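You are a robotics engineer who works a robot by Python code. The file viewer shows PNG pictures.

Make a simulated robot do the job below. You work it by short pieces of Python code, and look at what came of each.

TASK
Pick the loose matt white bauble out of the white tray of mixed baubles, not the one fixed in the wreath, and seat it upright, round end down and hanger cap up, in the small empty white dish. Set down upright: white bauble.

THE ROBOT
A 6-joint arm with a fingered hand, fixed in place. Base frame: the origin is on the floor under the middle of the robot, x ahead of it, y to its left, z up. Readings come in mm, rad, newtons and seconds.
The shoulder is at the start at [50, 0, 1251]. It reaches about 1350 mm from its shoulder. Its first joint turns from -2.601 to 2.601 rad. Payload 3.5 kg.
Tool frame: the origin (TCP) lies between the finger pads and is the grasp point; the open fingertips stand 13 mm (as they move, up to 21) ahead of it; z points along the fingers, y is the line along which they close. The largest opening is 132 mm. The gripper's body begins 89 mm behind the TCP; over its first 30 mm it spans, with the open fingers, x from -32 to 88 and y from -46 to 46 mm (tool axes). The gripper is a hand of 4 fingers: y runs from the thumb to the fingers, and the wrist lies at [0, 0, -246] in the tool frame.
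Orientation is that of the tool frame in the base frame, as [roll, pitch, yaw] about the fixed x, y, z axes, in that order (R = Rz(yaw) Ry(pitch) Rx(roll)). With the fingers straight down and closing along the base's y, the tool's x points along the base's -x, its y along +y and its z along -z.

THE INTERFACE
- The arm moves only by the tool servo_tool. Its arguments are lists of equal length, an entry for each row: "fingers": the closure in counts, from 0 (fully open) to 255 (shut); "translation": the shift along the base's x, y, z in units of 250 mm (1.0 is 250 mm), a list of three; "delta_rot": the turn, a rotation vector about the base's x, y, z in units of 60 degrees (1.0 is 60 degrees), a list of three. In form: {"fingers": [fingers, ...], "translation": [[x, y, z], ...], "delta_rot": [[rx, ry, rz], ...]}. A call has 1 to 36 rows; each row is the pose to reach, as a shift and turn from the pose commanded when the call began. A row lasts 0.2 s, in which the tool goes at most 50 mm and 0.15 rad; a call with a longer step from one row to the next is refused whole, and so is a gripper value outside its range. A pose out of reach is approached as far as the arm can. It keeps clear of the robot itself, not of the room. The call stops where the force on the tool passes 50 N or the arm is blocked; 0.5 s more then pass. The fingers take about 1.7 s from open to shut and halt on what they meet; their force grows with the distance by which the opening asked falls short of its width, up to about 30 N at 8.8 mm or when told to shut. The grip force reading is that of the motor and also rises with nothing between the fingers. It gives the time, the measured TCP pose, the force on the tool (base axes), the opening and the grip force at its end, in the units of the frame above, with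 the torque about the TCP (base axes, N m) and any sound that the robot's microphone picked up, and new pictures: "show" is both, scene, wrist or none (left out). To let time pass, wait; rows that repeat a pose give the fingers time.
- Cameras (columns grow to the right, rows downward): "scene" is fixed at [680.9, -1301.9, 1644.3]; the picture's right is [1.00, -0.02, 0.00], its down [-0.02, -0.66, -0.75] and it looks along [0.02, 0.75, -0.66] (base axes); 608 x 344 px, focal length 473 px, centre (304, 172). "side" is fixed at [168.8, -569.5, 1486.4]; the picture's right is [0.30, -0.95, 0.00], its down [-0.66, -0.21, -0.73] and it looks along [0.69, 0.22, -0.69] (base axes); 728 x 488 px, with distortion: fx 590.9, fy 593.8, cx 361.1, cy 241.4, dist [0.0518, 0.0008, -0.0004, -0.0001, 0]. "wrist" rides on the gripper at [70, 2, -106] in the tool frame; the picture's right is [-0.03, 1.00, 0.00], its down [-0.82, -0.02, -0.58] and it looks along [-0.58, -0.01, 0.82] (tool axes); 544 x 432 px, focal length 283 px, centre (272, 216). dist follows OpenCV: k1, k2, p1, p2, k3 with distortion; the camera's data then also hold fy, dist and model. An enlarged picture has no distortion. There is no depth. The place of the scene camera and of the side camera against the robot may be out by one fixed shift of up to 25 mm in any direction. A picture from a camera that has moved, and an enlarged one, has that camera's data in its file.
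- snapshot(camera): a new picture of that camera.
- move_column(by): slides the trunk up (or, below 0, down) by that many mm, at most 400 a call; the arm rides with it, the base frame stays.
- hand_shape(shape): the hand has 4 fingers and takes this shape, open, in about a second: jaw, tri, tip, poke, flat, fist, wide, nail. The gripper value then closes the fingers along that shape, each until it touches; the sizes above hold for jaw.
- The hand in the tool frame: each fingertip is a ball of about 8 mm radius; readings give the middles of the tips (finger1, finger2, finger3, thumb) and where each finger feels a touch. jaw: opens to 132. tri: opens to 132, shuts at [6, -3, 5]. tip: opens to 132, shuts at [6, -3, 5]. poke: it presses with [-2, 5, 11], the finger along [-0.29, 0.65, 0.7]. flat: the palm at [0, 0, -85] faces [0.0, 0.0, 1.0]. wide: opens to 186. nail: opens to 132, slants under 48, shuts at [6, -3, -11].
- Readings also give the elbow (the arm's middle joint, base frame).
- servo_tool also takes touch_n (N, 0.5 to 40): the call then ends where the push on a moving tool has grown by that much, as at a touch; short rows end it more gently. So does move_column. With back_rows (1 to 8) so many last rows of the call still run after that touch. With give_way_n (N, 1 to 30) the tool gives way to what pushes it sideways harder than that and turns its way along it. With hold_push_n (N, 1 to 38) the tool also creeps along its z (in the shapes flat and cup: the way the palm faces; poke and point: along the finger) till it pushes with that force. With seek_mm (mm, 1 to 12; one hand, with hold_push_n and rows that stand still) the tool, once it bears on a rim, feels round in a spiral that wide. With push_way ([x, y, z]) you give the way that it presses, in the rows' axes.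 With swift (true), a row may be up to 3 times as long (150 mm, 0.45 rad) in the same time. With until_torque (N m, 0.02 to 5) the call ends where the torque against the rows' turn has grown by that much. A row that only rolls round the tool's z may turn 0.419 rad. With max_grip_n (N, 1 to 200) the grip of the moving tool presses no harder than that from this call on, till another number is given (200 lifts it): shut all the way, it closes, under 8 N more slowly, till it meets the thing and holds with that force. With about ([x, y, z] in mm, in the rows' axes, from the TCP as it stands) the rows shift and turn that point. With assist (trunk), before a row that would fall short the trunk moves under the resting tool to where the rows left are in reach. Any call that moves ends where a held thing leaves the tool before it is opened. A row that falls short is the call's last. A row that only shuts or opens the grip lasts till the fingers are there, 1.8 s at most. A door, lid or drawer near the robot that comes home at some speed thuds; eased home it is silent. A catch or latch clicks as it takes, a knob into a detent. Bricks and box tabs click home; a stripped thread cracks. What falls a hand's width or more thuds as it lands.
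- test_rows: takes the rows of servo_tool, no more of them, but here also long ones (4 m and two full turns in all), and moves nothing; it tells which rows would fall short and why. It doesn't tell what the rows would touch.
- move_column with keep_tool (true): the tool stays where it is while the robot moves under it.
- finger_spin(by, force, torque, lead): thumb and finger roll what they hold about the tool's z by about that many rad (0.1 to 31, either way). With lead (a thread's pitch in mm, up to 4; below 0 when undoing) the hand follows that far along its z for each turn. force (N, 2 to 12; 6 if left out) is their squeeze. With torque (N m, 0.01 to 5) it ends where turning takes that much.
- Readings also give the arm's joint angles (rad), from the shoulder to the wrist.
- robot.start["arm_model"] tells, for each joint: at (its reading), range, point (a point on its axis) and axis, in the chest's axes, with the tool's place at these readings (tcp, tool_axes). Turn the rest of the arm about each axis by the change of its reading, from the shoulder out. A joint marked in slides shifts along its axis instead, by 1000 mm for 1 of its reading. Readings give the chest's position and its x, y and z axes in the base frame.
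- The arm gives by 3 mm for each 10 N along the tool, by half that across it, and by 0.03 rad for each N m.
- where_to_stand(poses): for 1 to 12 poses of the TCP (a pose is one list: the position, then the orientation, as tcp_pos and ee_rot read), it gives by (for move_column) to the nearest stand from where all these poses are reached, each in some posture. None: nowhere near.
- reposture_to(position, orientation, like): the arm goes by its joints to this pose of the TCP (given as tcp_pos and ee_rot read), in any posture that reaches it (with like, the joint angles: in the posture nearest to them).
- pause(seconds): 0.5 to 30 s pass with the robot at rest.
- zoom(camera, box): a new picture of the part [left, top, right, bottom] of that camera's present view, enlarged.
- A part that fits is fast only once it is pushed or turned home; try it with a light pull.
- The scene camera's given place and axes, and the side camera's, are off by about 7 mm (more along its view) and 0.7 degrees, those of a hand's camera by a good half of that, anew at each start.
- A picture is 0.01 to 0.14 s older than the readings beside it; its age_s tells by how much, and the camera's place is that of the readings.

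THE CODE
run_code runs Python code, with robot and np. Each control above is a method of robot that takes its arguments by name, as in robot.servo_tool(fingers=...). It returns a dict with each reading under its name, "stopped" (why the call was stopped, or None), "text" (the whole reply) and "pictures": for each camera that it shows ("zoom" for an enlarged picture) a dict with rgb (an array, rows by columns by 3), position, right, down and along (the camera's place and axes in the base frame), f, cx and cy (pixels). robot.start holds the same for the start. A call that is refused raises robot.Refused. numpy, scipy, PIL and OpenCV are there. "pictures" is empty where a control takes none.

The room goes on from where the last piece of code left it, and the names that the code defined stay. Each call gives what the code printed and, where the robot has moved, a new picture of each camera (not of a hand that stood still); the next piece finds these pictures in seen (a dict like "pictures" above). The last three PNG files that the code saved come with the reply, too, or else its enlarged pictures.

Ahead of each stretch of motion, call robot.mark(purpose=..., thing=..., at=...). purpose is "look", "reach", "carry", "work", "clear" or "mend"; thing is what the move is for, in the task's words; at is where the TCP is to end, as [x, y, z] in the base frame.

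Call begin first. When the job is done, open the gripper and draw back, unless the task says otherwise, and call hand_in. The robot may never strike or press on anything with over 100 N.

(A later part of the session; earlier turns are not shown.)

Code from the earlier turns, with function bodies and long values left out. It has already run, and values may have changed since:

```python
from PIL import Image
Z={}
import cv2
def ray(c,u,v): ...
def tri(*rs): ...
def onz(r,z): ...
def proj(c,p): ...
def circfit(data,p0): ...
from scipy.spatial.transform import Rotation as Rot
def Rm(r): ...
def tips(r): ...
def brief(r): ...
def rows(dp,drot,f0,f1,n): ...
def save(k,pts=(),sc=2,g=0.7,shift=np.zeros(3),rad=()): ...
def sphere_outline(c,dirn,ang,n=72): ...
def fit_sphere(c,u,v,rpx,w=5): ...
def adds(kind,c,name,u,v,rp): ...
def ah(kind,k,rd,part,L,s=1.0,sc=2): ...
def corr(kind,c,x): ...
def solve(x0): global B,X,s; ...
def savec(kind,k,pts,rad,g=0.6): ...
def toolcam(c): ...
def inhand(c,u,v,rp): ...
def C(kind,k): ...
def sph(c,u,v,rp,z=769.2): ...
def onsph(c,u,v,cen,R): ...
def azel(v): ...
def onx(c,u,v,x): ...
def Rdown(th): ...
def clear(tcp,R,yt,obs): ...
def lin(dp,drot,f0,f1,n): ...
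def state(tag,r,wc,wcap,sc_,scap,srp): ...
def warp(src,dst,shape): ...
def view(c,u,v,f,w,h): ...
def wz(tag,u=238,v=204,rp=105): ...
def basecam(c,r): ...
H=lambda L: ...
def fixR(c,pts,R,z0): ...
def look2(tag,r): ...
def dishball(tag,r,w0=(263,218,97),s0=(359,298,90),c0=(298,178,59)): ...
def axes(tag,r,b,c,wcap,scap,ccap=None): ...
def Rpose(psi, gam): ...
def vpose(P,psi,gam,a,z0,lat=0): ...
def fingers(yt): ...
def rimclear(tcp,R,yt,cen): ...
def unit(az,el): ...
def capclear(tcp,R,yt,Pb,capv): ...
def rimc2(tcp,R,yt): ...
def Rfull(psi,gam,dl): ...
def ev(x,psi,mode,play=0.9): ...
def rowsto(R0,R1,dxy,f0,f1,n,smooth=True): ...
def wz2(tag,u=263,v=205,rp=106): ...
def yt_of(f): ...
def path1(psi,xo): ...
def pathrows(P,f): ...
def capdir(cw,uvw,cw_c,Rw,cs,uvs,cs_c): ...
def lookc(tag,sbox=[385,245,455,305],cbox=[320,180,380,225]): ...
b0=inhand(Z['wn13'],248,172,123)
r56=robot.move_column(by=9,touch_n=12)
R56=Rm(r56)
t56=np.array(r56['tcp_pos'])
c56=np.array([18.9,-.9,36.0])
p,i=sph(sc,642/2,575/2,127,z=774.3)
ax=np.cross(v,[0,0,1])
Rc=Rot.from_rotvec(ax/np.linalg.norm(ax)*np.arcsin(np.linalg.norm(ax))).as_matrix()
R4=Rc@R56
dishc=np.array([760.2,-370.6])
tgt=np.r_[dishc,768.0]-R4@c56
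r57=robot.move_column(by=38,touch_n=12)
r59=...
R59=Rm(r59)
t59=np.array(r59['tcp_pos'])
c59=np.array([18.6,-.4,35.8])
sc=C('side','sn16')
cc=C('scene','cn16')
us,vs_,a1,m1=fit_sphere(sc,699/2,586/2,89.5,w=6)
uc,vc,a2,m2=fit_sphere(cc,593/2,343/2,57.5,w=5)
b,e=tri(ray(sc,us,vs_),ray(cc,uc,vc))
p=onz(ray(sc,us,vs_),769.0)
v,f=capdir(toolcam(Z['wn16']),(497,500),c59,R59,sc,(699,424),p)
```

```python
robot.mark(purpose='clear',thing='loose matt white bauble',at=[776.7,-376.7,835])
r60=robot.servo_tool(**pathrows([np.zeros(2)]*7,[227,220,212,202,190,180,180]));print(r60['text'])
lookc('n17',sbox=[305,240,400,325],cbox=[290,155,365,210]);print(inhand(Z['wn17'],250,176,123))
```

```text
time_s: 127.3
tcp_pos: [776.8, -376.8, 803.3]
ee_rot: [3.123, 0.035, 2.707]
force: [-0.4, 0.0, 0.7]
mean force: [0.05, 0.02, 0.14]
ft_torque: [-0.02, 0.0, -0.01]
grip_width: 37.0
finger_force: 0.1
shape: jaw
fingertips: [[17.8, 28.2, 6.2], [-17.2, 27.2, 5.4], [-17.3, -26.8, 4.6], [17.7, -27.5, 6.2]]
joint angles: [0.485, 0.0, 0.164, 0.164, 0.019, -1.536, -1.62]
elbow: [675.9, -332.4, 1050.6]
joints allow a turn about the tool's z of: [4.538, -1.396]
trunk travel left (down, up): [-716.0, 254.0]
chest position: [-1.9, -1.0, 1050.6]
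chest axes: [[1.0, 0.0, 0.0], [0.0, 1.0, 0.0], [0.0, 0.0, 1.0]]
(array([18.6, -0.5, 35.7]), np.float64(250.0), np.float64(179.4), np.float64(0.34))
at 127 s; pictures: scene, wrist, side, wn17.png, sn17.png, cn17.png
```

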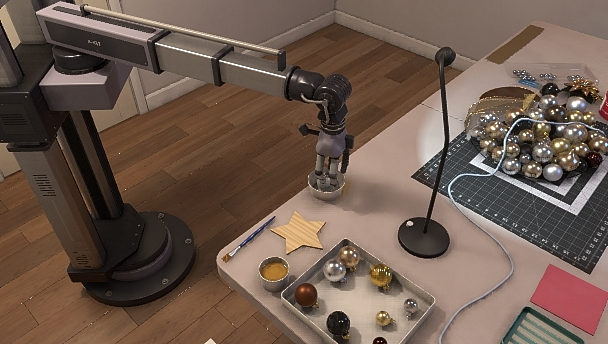

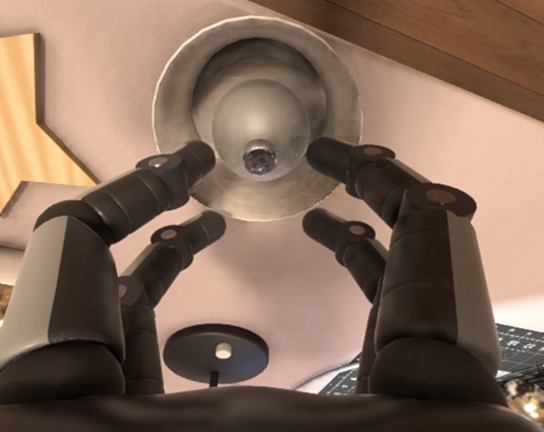

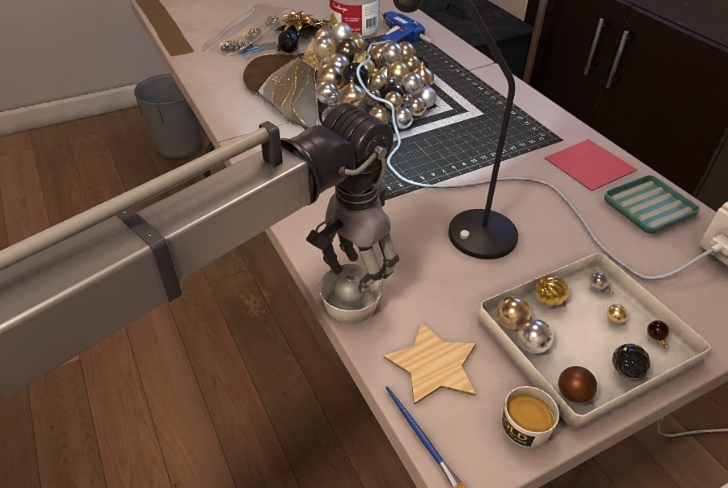

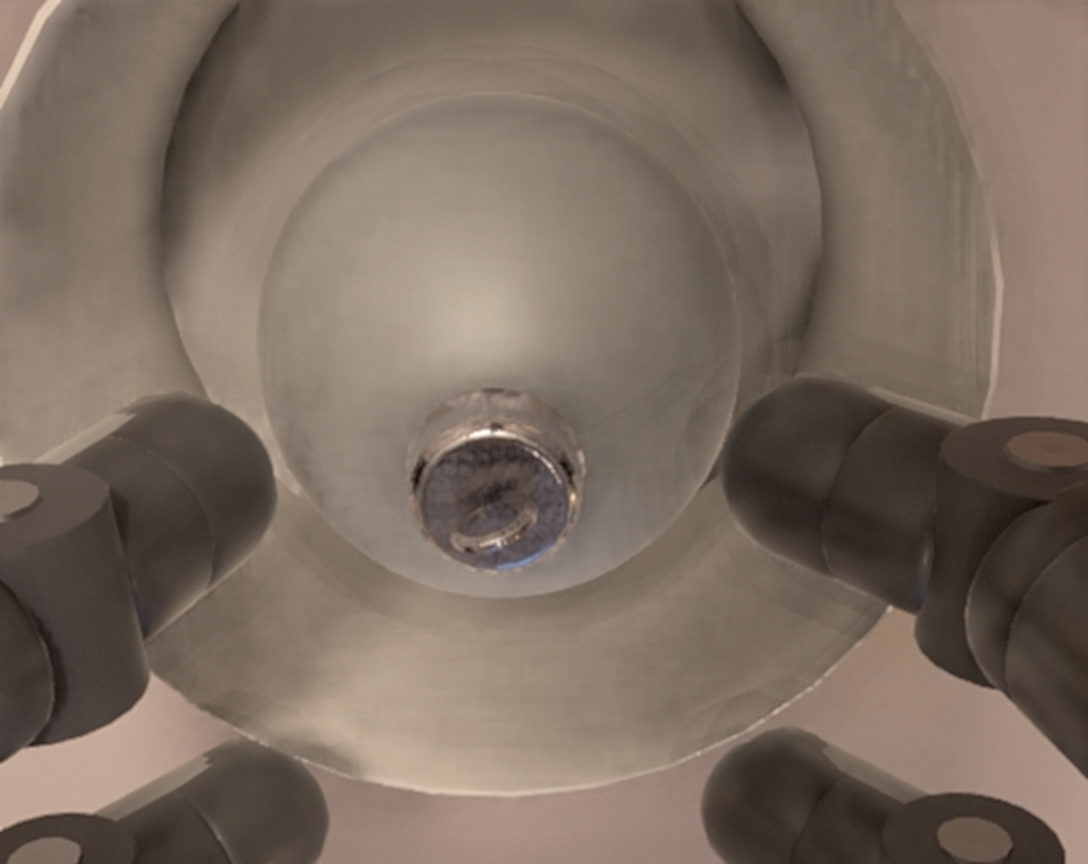

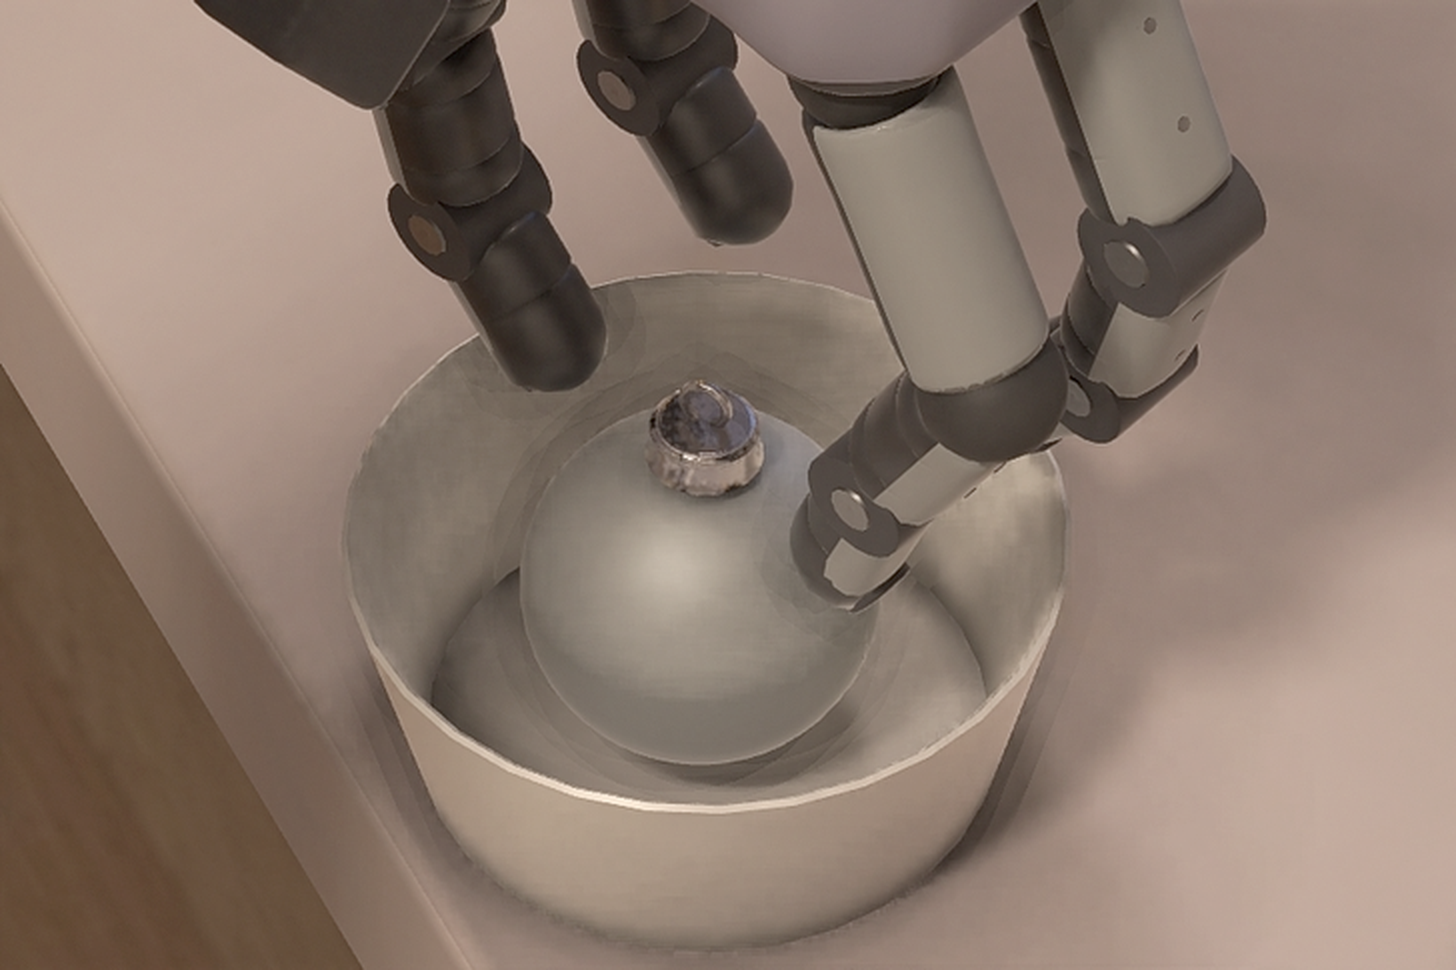

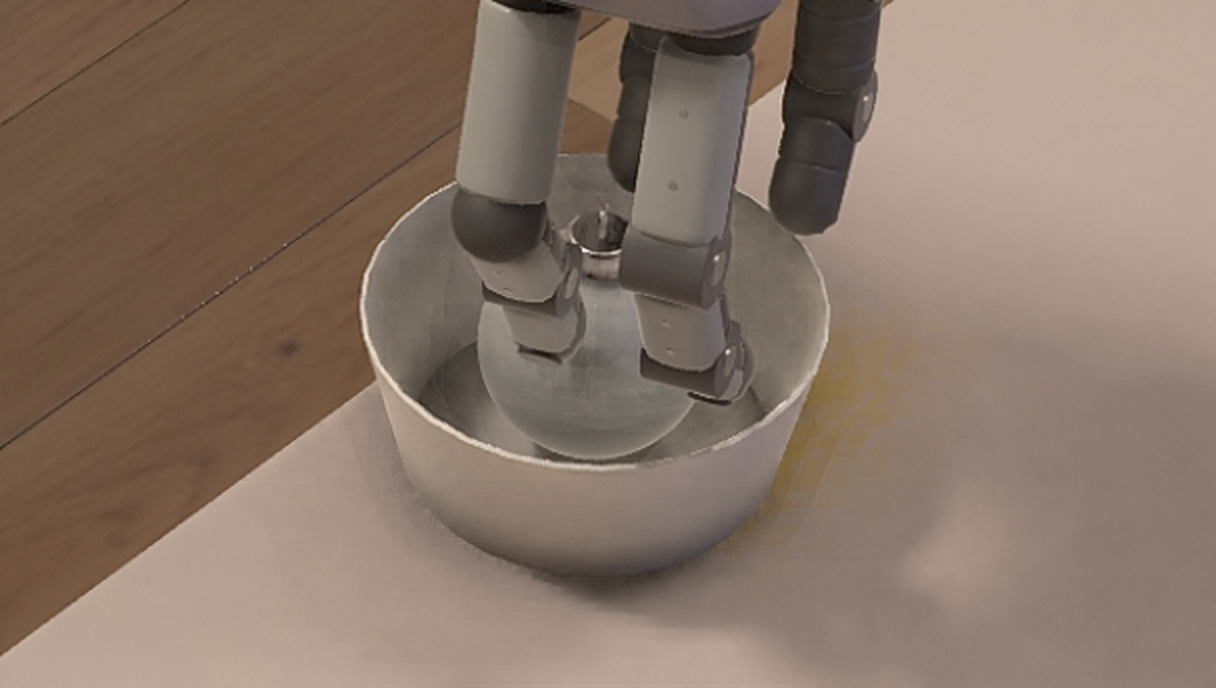

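```python
print([(k,Z[k]['rgb'].shape[:2],round(Z[k]['f'])) for k in list(Z)[:30]])
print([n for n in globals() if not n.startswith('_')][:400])
Z['tS']=robot.zoom(camera='side',box=[480,255,600,375])['pictures']['zoom'];save('tS')
Z['tC']=robot.zoom(camera='scene',box=[310,235,410,305])['pictures']['zoom'];save('tC')
```

```text
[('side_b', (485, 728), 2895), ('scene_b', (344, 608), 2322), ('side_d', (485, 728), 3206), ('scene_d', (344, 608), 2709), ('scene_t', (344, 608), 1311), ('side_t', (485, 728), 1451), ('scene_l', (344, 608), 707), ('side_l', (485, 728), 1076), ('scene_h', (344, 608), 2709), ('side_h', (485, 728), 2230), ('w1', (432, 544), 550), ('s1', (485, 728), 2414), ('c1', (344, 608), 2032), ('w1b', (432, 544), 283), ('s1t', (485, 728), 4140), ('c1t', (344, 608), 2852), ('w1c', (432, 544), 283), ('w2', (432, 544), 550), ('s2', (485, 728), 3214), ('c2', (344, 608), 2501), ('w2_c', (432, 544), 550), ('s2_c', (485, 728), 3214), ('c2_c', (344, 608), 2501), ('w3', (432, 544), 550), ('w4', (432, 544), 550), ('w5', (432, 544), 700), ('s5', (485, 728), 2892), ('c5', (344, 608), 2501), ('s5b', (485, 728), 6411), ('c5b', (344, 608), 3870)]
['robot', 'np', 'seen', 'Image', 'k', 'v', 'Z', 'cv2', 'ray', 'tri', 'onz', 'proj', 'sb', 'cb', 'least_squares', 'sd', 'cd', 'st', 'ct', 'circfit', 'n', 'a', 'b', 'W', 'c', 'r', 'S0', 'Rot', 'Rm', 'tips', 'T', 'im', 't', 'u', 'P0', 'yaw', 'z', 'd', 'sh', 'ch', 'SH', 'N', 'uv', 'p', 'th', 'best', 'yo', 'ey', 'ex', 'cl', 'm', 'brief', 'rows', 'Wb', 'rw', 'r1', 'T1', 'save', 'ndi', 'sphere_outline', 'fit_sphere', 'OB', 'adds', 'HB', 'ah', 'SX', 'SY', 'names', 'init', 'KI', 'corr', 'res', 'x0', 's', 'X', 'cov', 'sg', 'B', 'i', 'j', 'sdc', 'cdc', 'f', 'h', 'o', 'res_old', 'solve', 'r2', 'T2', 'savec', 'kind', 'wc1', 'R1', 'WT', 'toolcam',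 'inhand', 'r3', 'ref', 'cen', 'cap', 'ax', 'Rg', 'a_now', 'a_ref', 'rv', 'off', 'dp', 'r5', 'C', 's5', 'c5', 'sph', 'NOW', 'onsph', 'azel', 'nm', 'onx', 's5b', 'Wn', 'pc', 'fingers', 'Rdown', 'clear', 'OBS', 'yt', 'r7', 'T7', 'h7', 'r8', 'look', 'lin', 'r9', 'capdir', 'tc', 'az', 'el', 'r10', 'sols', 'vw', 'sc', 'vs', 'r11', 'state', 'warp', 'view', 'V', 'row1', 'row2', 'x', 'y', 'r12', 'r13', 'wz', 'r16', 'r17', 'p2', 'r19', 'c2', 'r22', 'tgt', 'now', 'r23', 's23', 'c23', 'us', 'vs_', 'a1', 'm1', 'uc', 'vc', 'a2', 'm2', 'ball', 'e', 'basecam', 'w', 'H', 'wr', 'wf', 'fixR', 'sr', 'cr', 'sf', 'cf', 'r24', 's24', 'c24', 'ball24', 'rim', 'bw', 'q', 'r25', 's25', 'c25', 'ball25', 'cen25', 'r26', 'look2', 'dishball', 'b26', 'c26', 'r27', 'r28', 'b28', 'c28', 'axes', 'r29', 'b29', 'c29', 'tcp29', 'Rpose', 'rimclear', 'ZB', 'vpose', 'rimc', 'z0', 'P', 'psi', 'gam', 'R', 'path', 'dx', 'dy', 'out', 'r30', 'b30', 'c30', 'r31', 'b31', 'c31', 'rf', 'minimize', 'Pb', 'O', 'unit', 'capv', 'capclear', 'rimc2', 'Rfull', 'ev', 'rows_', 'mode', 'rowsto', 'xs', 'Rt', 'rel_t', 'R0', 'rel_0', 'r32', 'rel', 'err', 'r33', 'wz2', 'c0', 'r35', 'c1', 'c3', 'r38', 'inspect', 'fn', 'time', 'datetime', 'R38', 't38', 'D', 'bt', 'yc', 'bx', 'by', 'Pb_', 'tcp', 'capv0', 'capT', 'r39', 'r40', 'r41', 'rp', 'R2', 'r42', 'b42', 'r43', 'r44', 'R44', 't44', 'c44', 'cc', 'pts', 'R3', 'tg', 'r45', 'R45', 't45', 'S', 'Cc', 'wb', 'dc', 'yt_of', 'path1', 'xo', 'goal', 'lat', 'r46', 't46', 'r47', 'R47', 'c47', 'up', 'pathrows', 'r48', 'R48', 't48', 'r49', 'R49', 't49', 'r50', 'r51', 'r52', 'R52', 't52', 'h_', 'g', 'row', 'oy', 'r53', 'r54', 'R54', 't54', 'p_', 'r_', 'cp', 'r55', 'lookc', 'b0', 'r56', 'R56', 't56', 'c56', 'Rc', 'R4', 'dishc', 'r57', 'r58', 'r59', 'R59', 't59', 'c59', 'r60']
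at 127 s; pictures: tS.png, tC.png
```

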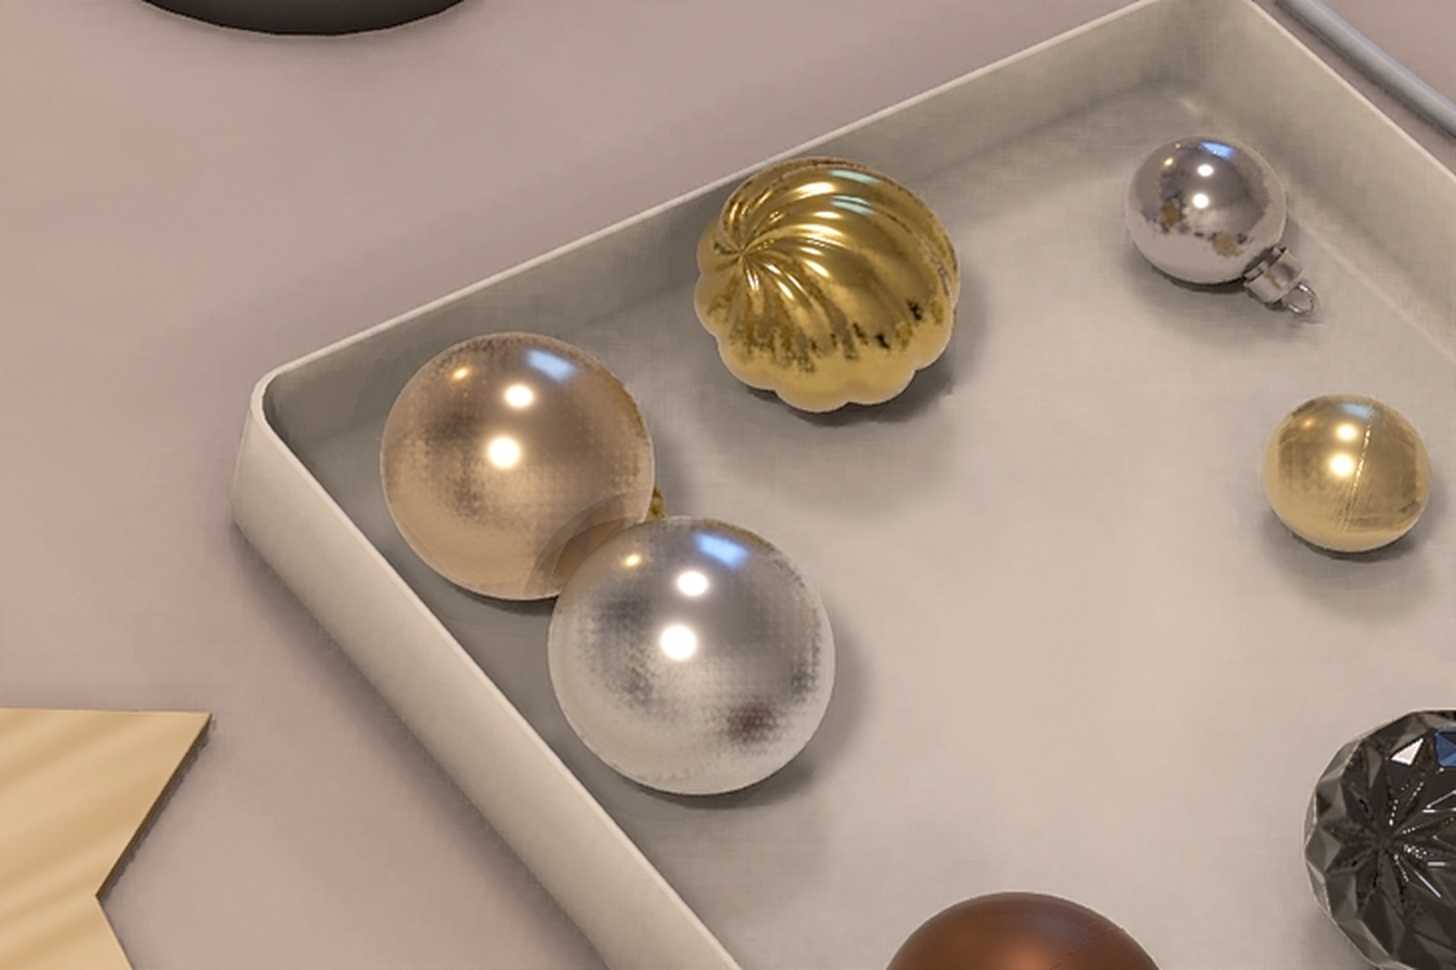

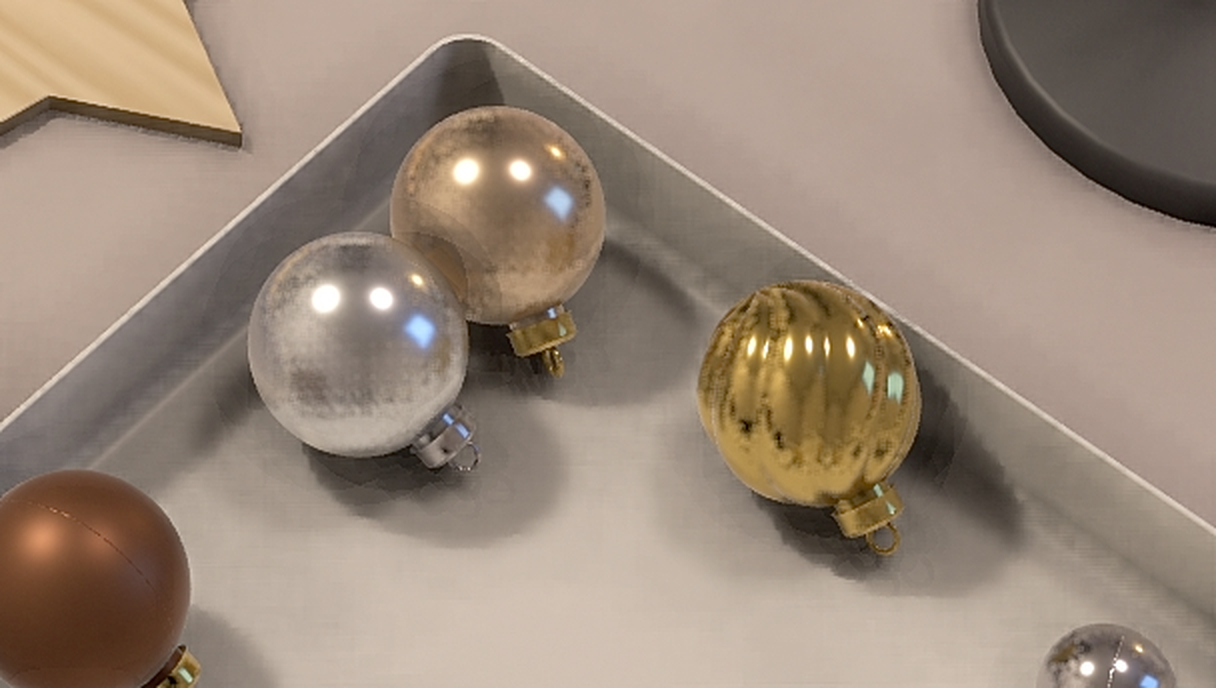

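```python
def rewarp(src,dst,sc=2):
    # show picture src in the view of picture dst (same fixed camera)
    H_,W_=dst['rgb'].shape[:2];uu,vv=np.meshgrid((np.arange(W_*sc)+.5)/sc,(np.arange(H_*sc)+.5)/sc)
    D=np.asarray(dst['along'])+((uu-dst['cx'])/dst['f'])[...,None]*np.asarray(dst['right'])+((vv-dst['cy'])/dst['f'])[...,None]*np.asarray(dst['down'])
    z=D@np.asarray(src['along']);mu=src['cx']+src['f']*(D@np.asarray(src['right']))/z-.5;mv=src['cy']+src['f']*(D@np.asarray(src['down']))/z-.5
    im=cv2.remap(src['rgb'],mu.astype(np.float32),mv.astype(np.float32),cv2.INTER_CUBIC)
    return (255*(im/255.)**.7).astype(np.uint8)
Image.fromarray(rewarp(Z['side_b'],Z['tS'])).save('oldS.png')
Image.fromarray(rewarp(Z['scene_b'],Z['tC'])).save('oldC.png')
save('w1')
```

```text
at 127 s; pictures: oldS.png, oldC.png, w1.png
```

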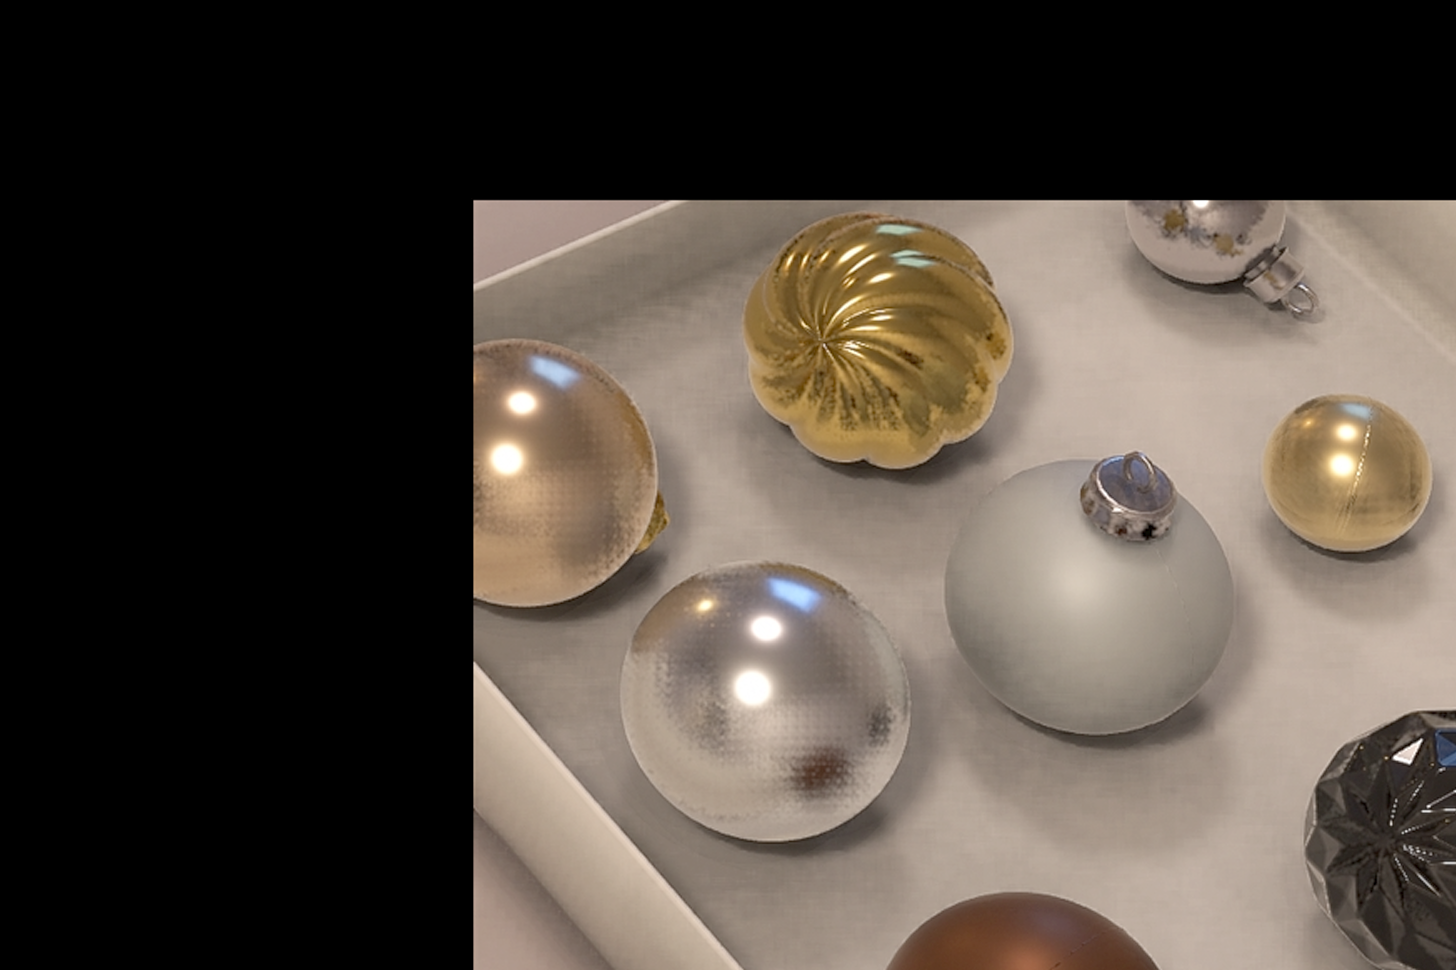

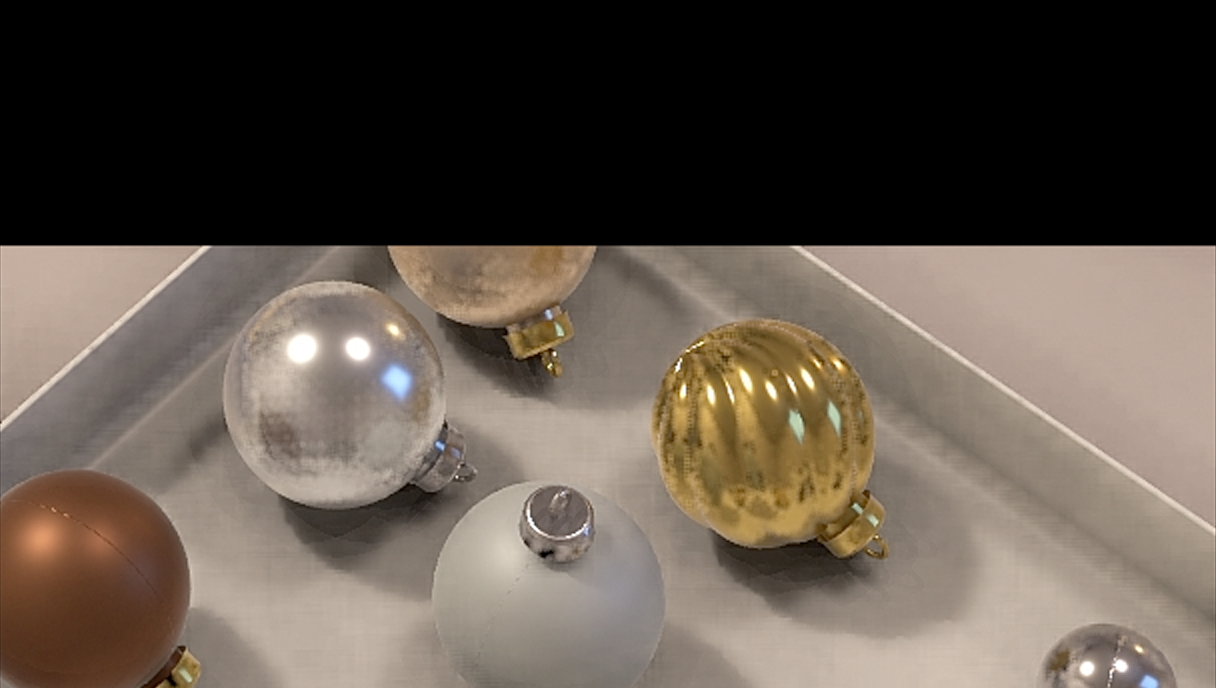

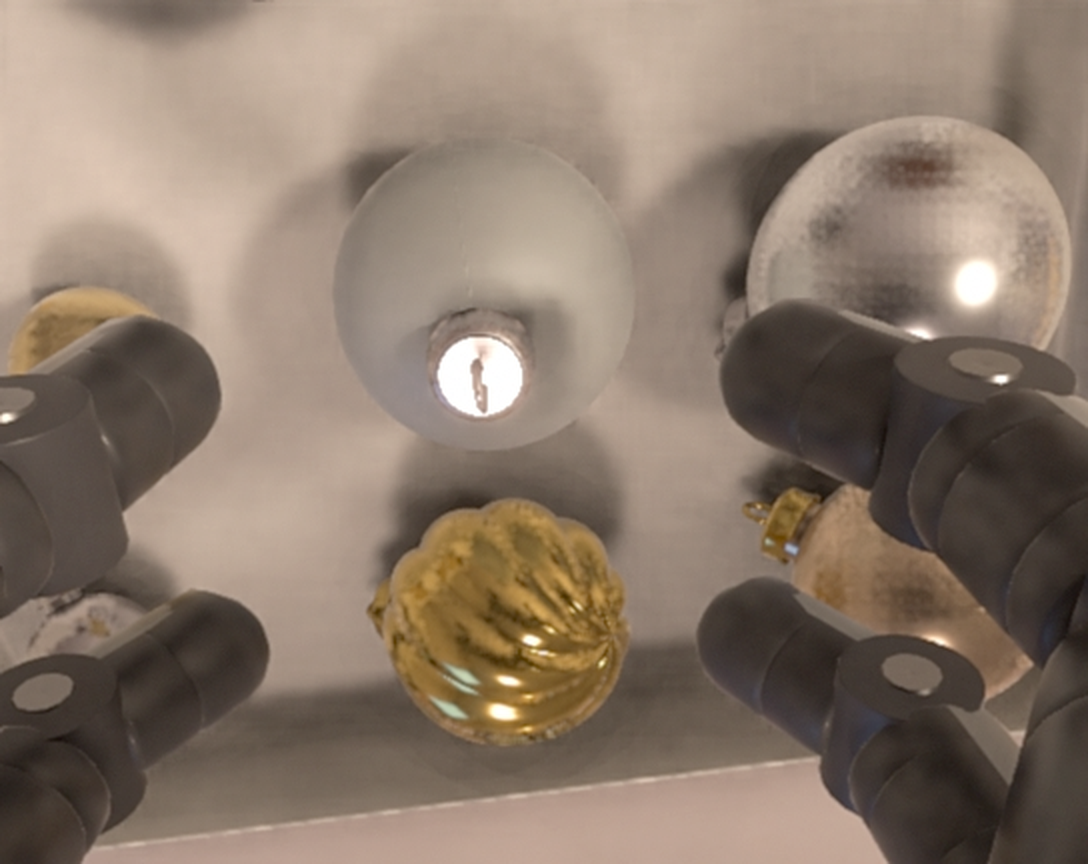

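```python
SIL0=np.array([752.9,-670.3]);SIL=np.array([759.3,-656.5]);GO0=np.array([847.4,-683.6]);GO=np.array([859.3,-672.8])
sc=C('side','tS');cc=C('scene','tC')
print('silver now',sph(sc,691/2,655/2,70.5),sph(cc,358/2,344/2,55.5))
print('rose now',sph(sc,518/2,466/2,67.5),sph(cc,498/2,215/2,54))
R5=Rpose(65,0);e5=R5[:2,0];D=SIL0-SIL
goal=SIL-0.472*D-18*e5;print(goal)
r61=robot.move_column(by=32);print(r61['stopped'],r61['tcp_pos'])
robot.mark(purpose='mend',thing='silver bauble in the tray',at=[float(goal[0]),float(goal[1]),803.5])
a=rowsto(Rm(r60),R5,goal-np.array(r60['tcp_pos'])[:2],180,243,17)
r62=robot.servo_tool(**a);print(r62['text'])
Z['wt1']=robot.zoom(camera='wrist',box=[120,30,410,260])['pictures']['zoom'];save('wt1')
Z['st1']=robot.zoom(camera='side',box=[480,255,600,375])['pictures']['zoom'];save('st1')
Z['sd1']=robot.zoom(camera='side',box=[305,240,400,325])['pictures']['zoom'];save('sd1')
```

```text
silver now (array([ 759.11800964, -656.69247072,  769.2       ]), (np.float64(345.2), np.float64(327.5), np.float64(0.23), np.float64(24.9))) (array([ 759.26349304, -656.38831778,  769.2       ]), (np.float64(178.9), np.float64(172.0), np.float64(0.23), np.float64(24.9)))
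rose now (array([ 794.28800362, -621.1522713 ,  769.2       ]), (np.float64(258.1), np.float64(232.8), np.float64(0.24), np.float64(24.9))) (array([ 794.46980475, -620.88082147,  769.2       ]), (np.float64(248.8), np.float64(107.4), np.float64(0.22), np.float64(24.9)))
[ 754.71367129 -666.29994017]
None [775.2, -377.9, 837.2]
time_s: 132.1
tcp_pos: [754.6, -667.6, 836.9]
ee_rot: [3.139, -0.005, 1.131]
force: [-0.4, -0.4, -0.4]
ft_torque: [-0.01, 0.04, -0.04]
grip_width: 5.7
finger_force: 0.0
shape: jaw
fingertips: [[17.7, 11.1, 4.6], [-18.5, 10.5, 4.8], [-17.5, -10.5, 5.4], [17.1, -11.2, 6.2]]
joint angles: [0.759, 0.0, 0.244, 0.244, 0.003, -1.571, -0.319]
elbow: [679.0, -599.3, 1085.0]
joints allow a turn about the tool's z of: [3.316, -2.618]
trunk travel left (down, up): [-748.0, 222.0]
chest position: [0.5, 0.2, 1083.4]
chest axes: [[1.0, 0.0, 0.0], [0.0, 1.0, 0.0], [0.0, 0.0, 1.0]]
at 132 s; pictures: scene, wrist, side, wt1.png, st1.png, sd1.png
```

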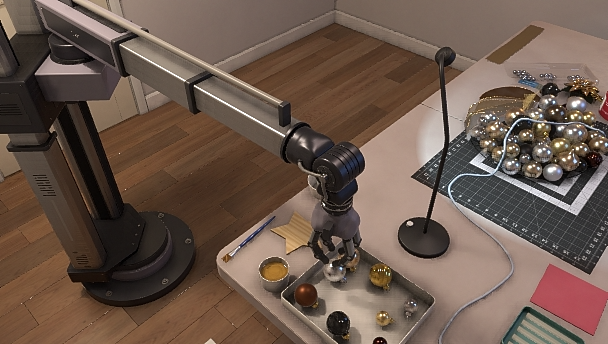

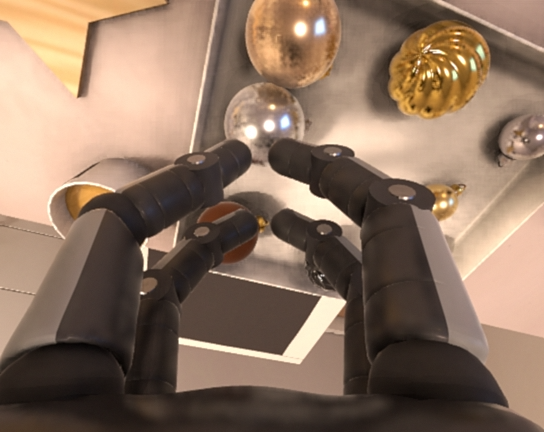

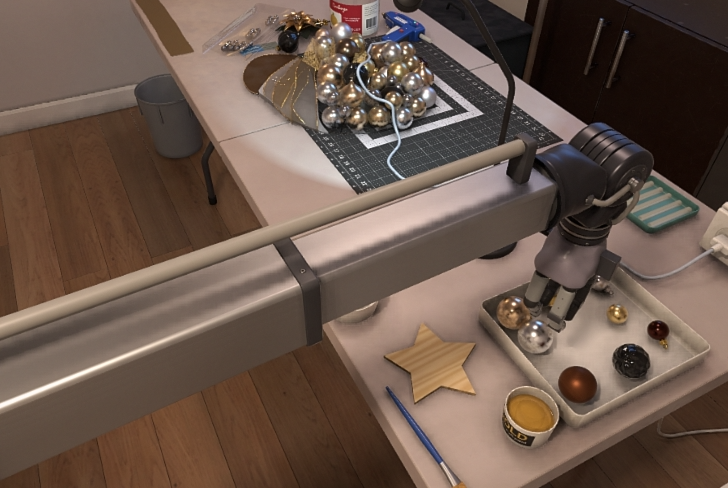

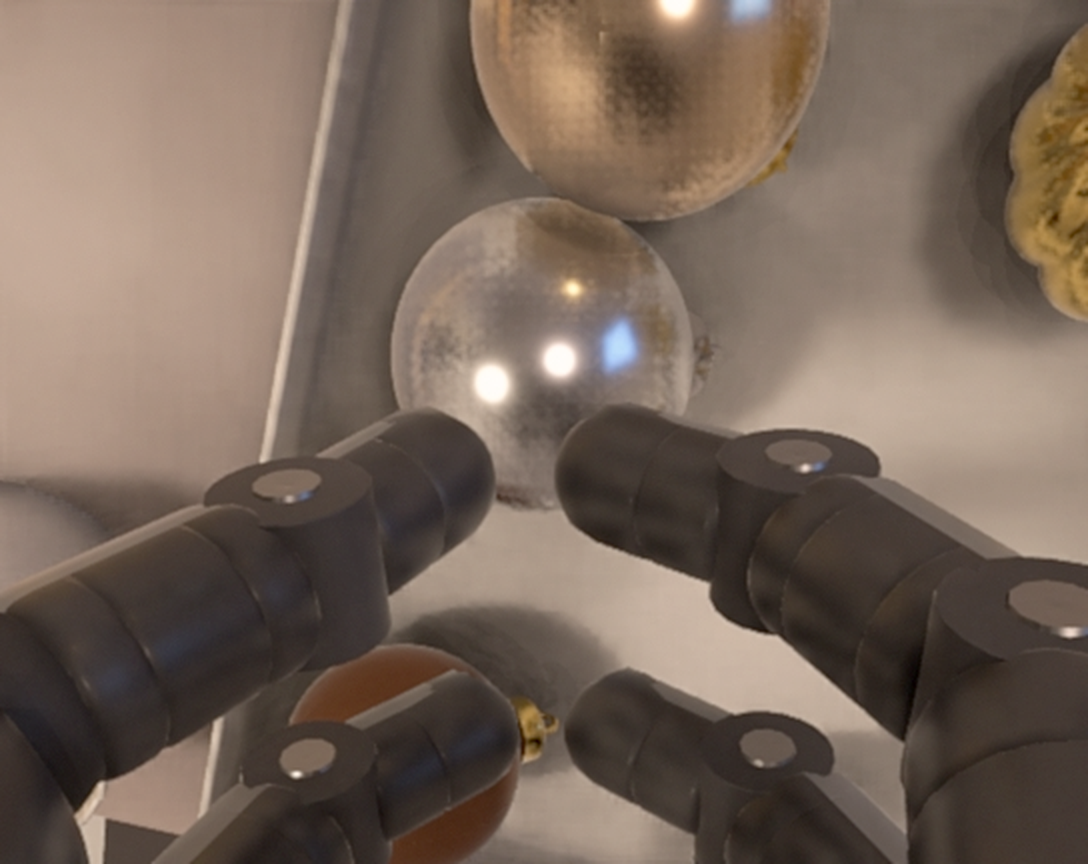

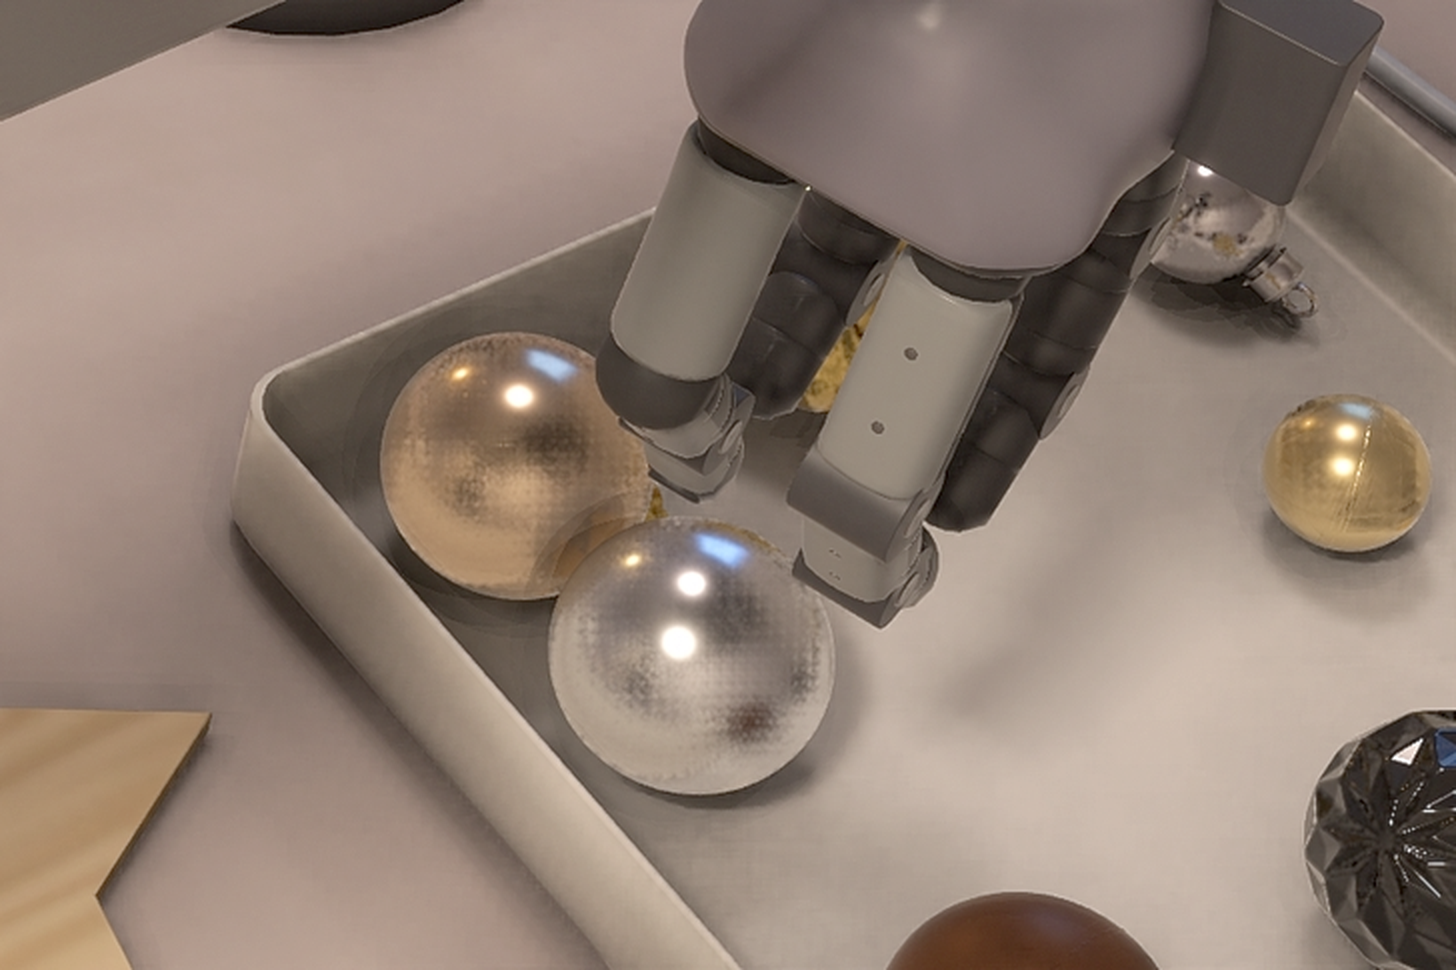

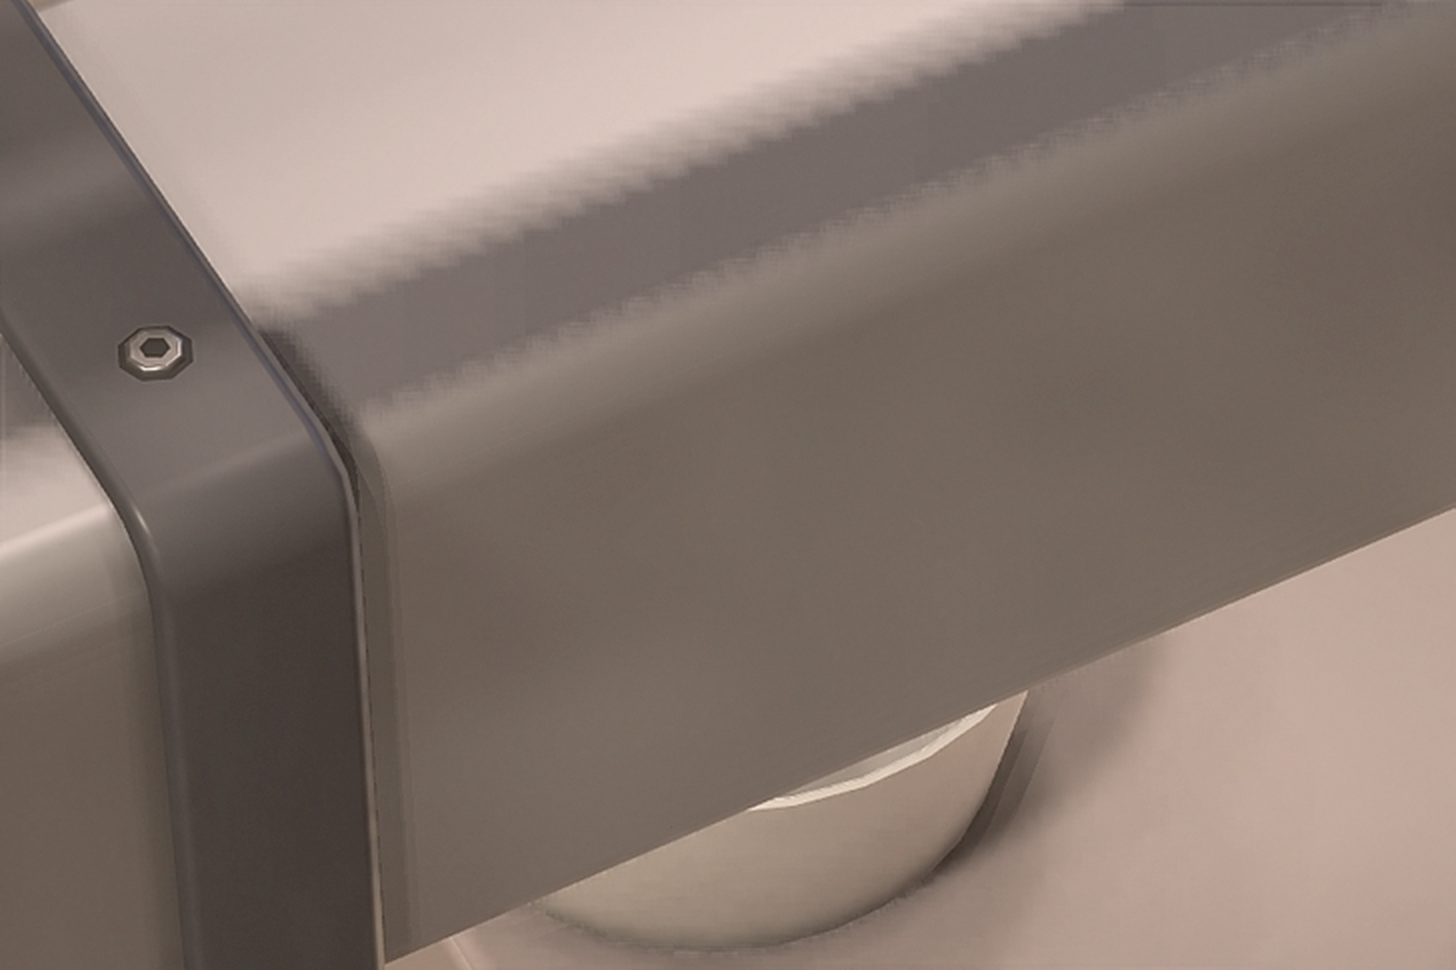

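```python
R62=Rm(r62);t62=np.array(r62['tcp_pos'])
h=inhand(Z['wt1'],271,177,75);print(h,t62+R62@h[0])
Z['wt1g']=robot.zoom(camera='wrist',box=[360,0,530,135])['pictures']['zoom'];save('wt1g')
```

```text
(array([11.3,  0.5, 69. ]), np.float64(271.4), np.float64(180.7), np.float64(0.37)) [ 760.17214194 -657.35233434  767.95889047]
at 132 s; pictures: wt1g.png
```

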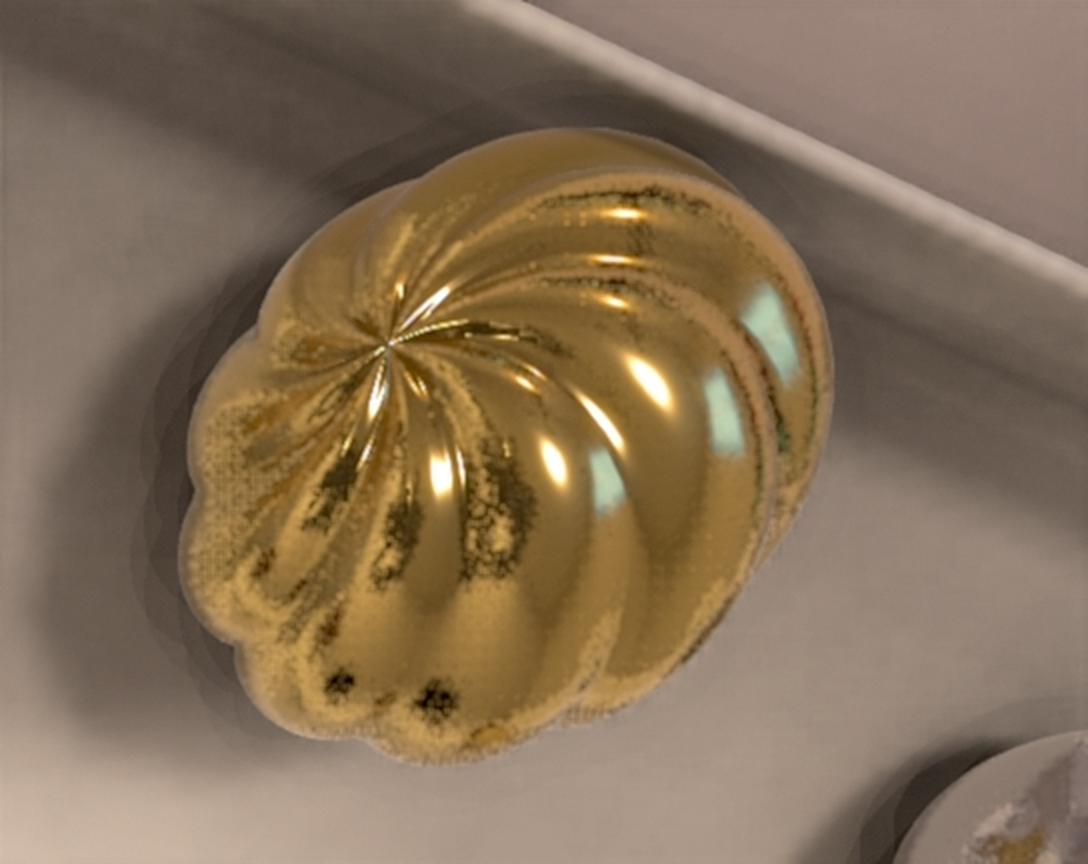

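```python
r63=robot.move_column(by=-35.3,touch_n=2.0);print(r63['text'])
Z['wt2']=robot.zoom(camera='wrist',box=[120,30,410,260])['pictures']['zoom'];save('wt2')
tc=toolcam(Z['wt2']);u,v=proj(tc,np.array([11.3,.5,35]));b=inhand(Z['wt2'],u,v,92);print(b)
tch=r63.get('touch');ok=bool(tch) and (tch[0] is not None or tch[3] is not None) and abs(b[0][0]-11.3)<3
print(ok)
if ok:
    s=np.arange(1,10)/9;s=3*s*s-2*s**3
    e5y=R5[:2,1]
    P=[1.945*D*x-e5y*1.8*4*x*(1-x) for x in s]
    r64=robot.servo_tool(**pathrows(P,243),touch_n=8);print(r64['text'])
    Z['wt3']=robot.zoom(camera='wrist',box=[120,30,410,260])['pictures']['zoom'];save('wt3')
    Z['st3']=robot.zoom(camera='side',box=[480,255,600,375])['pictures']['zoom'];save('st3')
    Z['ct3']=robot.zoom(camera='scene',box=[310,235,410,305])['pictures']['zoom'];save('ct3')
```

```text
time_s: 134.8
tcp_pos: [754.0, -667.8, 805.1]
ee_rot: [3.138, -0.004, 1.132]
force: [1.4, 0.1, 4.1]
ft_torque: [0.01, -0.1, -0.02]
grip_width: 5.7
finger_force: 0.0
shape: jaw
fingertips: [[17.7, 11.1, 4.6], [-18.5, 10.5, 4.8], [-17.5, -10.5, 5.4], [18.2, -11.2, 4.2]]
touch: [[13.8, 8.3, 13.2], -, -, -]
joint angles: [0.759, 0.0, 0.244, 0.244, 0.005, -1.569, -0.321]
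elbow: [680.8, -599.9, 1051.0]
trunk travel left (down, up): [-716.0, 254.0]
chest position: [0.2, 0.7, 1052.1]
chest axes: [[1.0, 0.0, 0.0004], [0.0, 1.0, -0.0004], [-0.0004, 0.0004, 1.0]]
stopped: the force on the tool changed by as much as was asked; the commanded pose is now the measured one
(array([11.7, -0.3, 36.8]), np.float64(266.7), np.float64(215.5), np.float64(0.55))
True
time_s: 136.9
tcp_pos: [741.3, -694.9, 805.5]
ee_rot: [3.14, -0.002, 1.132]
force: [0.2, -0.4, 0.2]
ft_torque: [-0.01, -0.01, 0.0]
grip_width: 5.7
finger_force: 0.0
shape: jaw
fingertips: [[18.3, 12.1, 6.8], [-18.5, 10.5, 4.8], [-17.5, -10.5, 5.4], [18.2, -11.2, 4.2]]
joint angles: [0.789, 0.0, 0.25, 0.25, 0.003, -1.571, -0.351]
elbow: [671.4, -625.2, 1053.4]
joints allow a turn about the tool's z of: [3.316, -2.618]
trunk travel left (down, up): [-716.0, 254.0]
chest position: [0.6, 0.3, 1052.6]
chest axes: [[1.0, 0.0, 0.0], [0.0, 1.0, 0.0001], [0.0, -0.0001, 1.0]]
at 137 s; pictures: scene, wrist, side, wt3.png, st3.png, ct3.png
```

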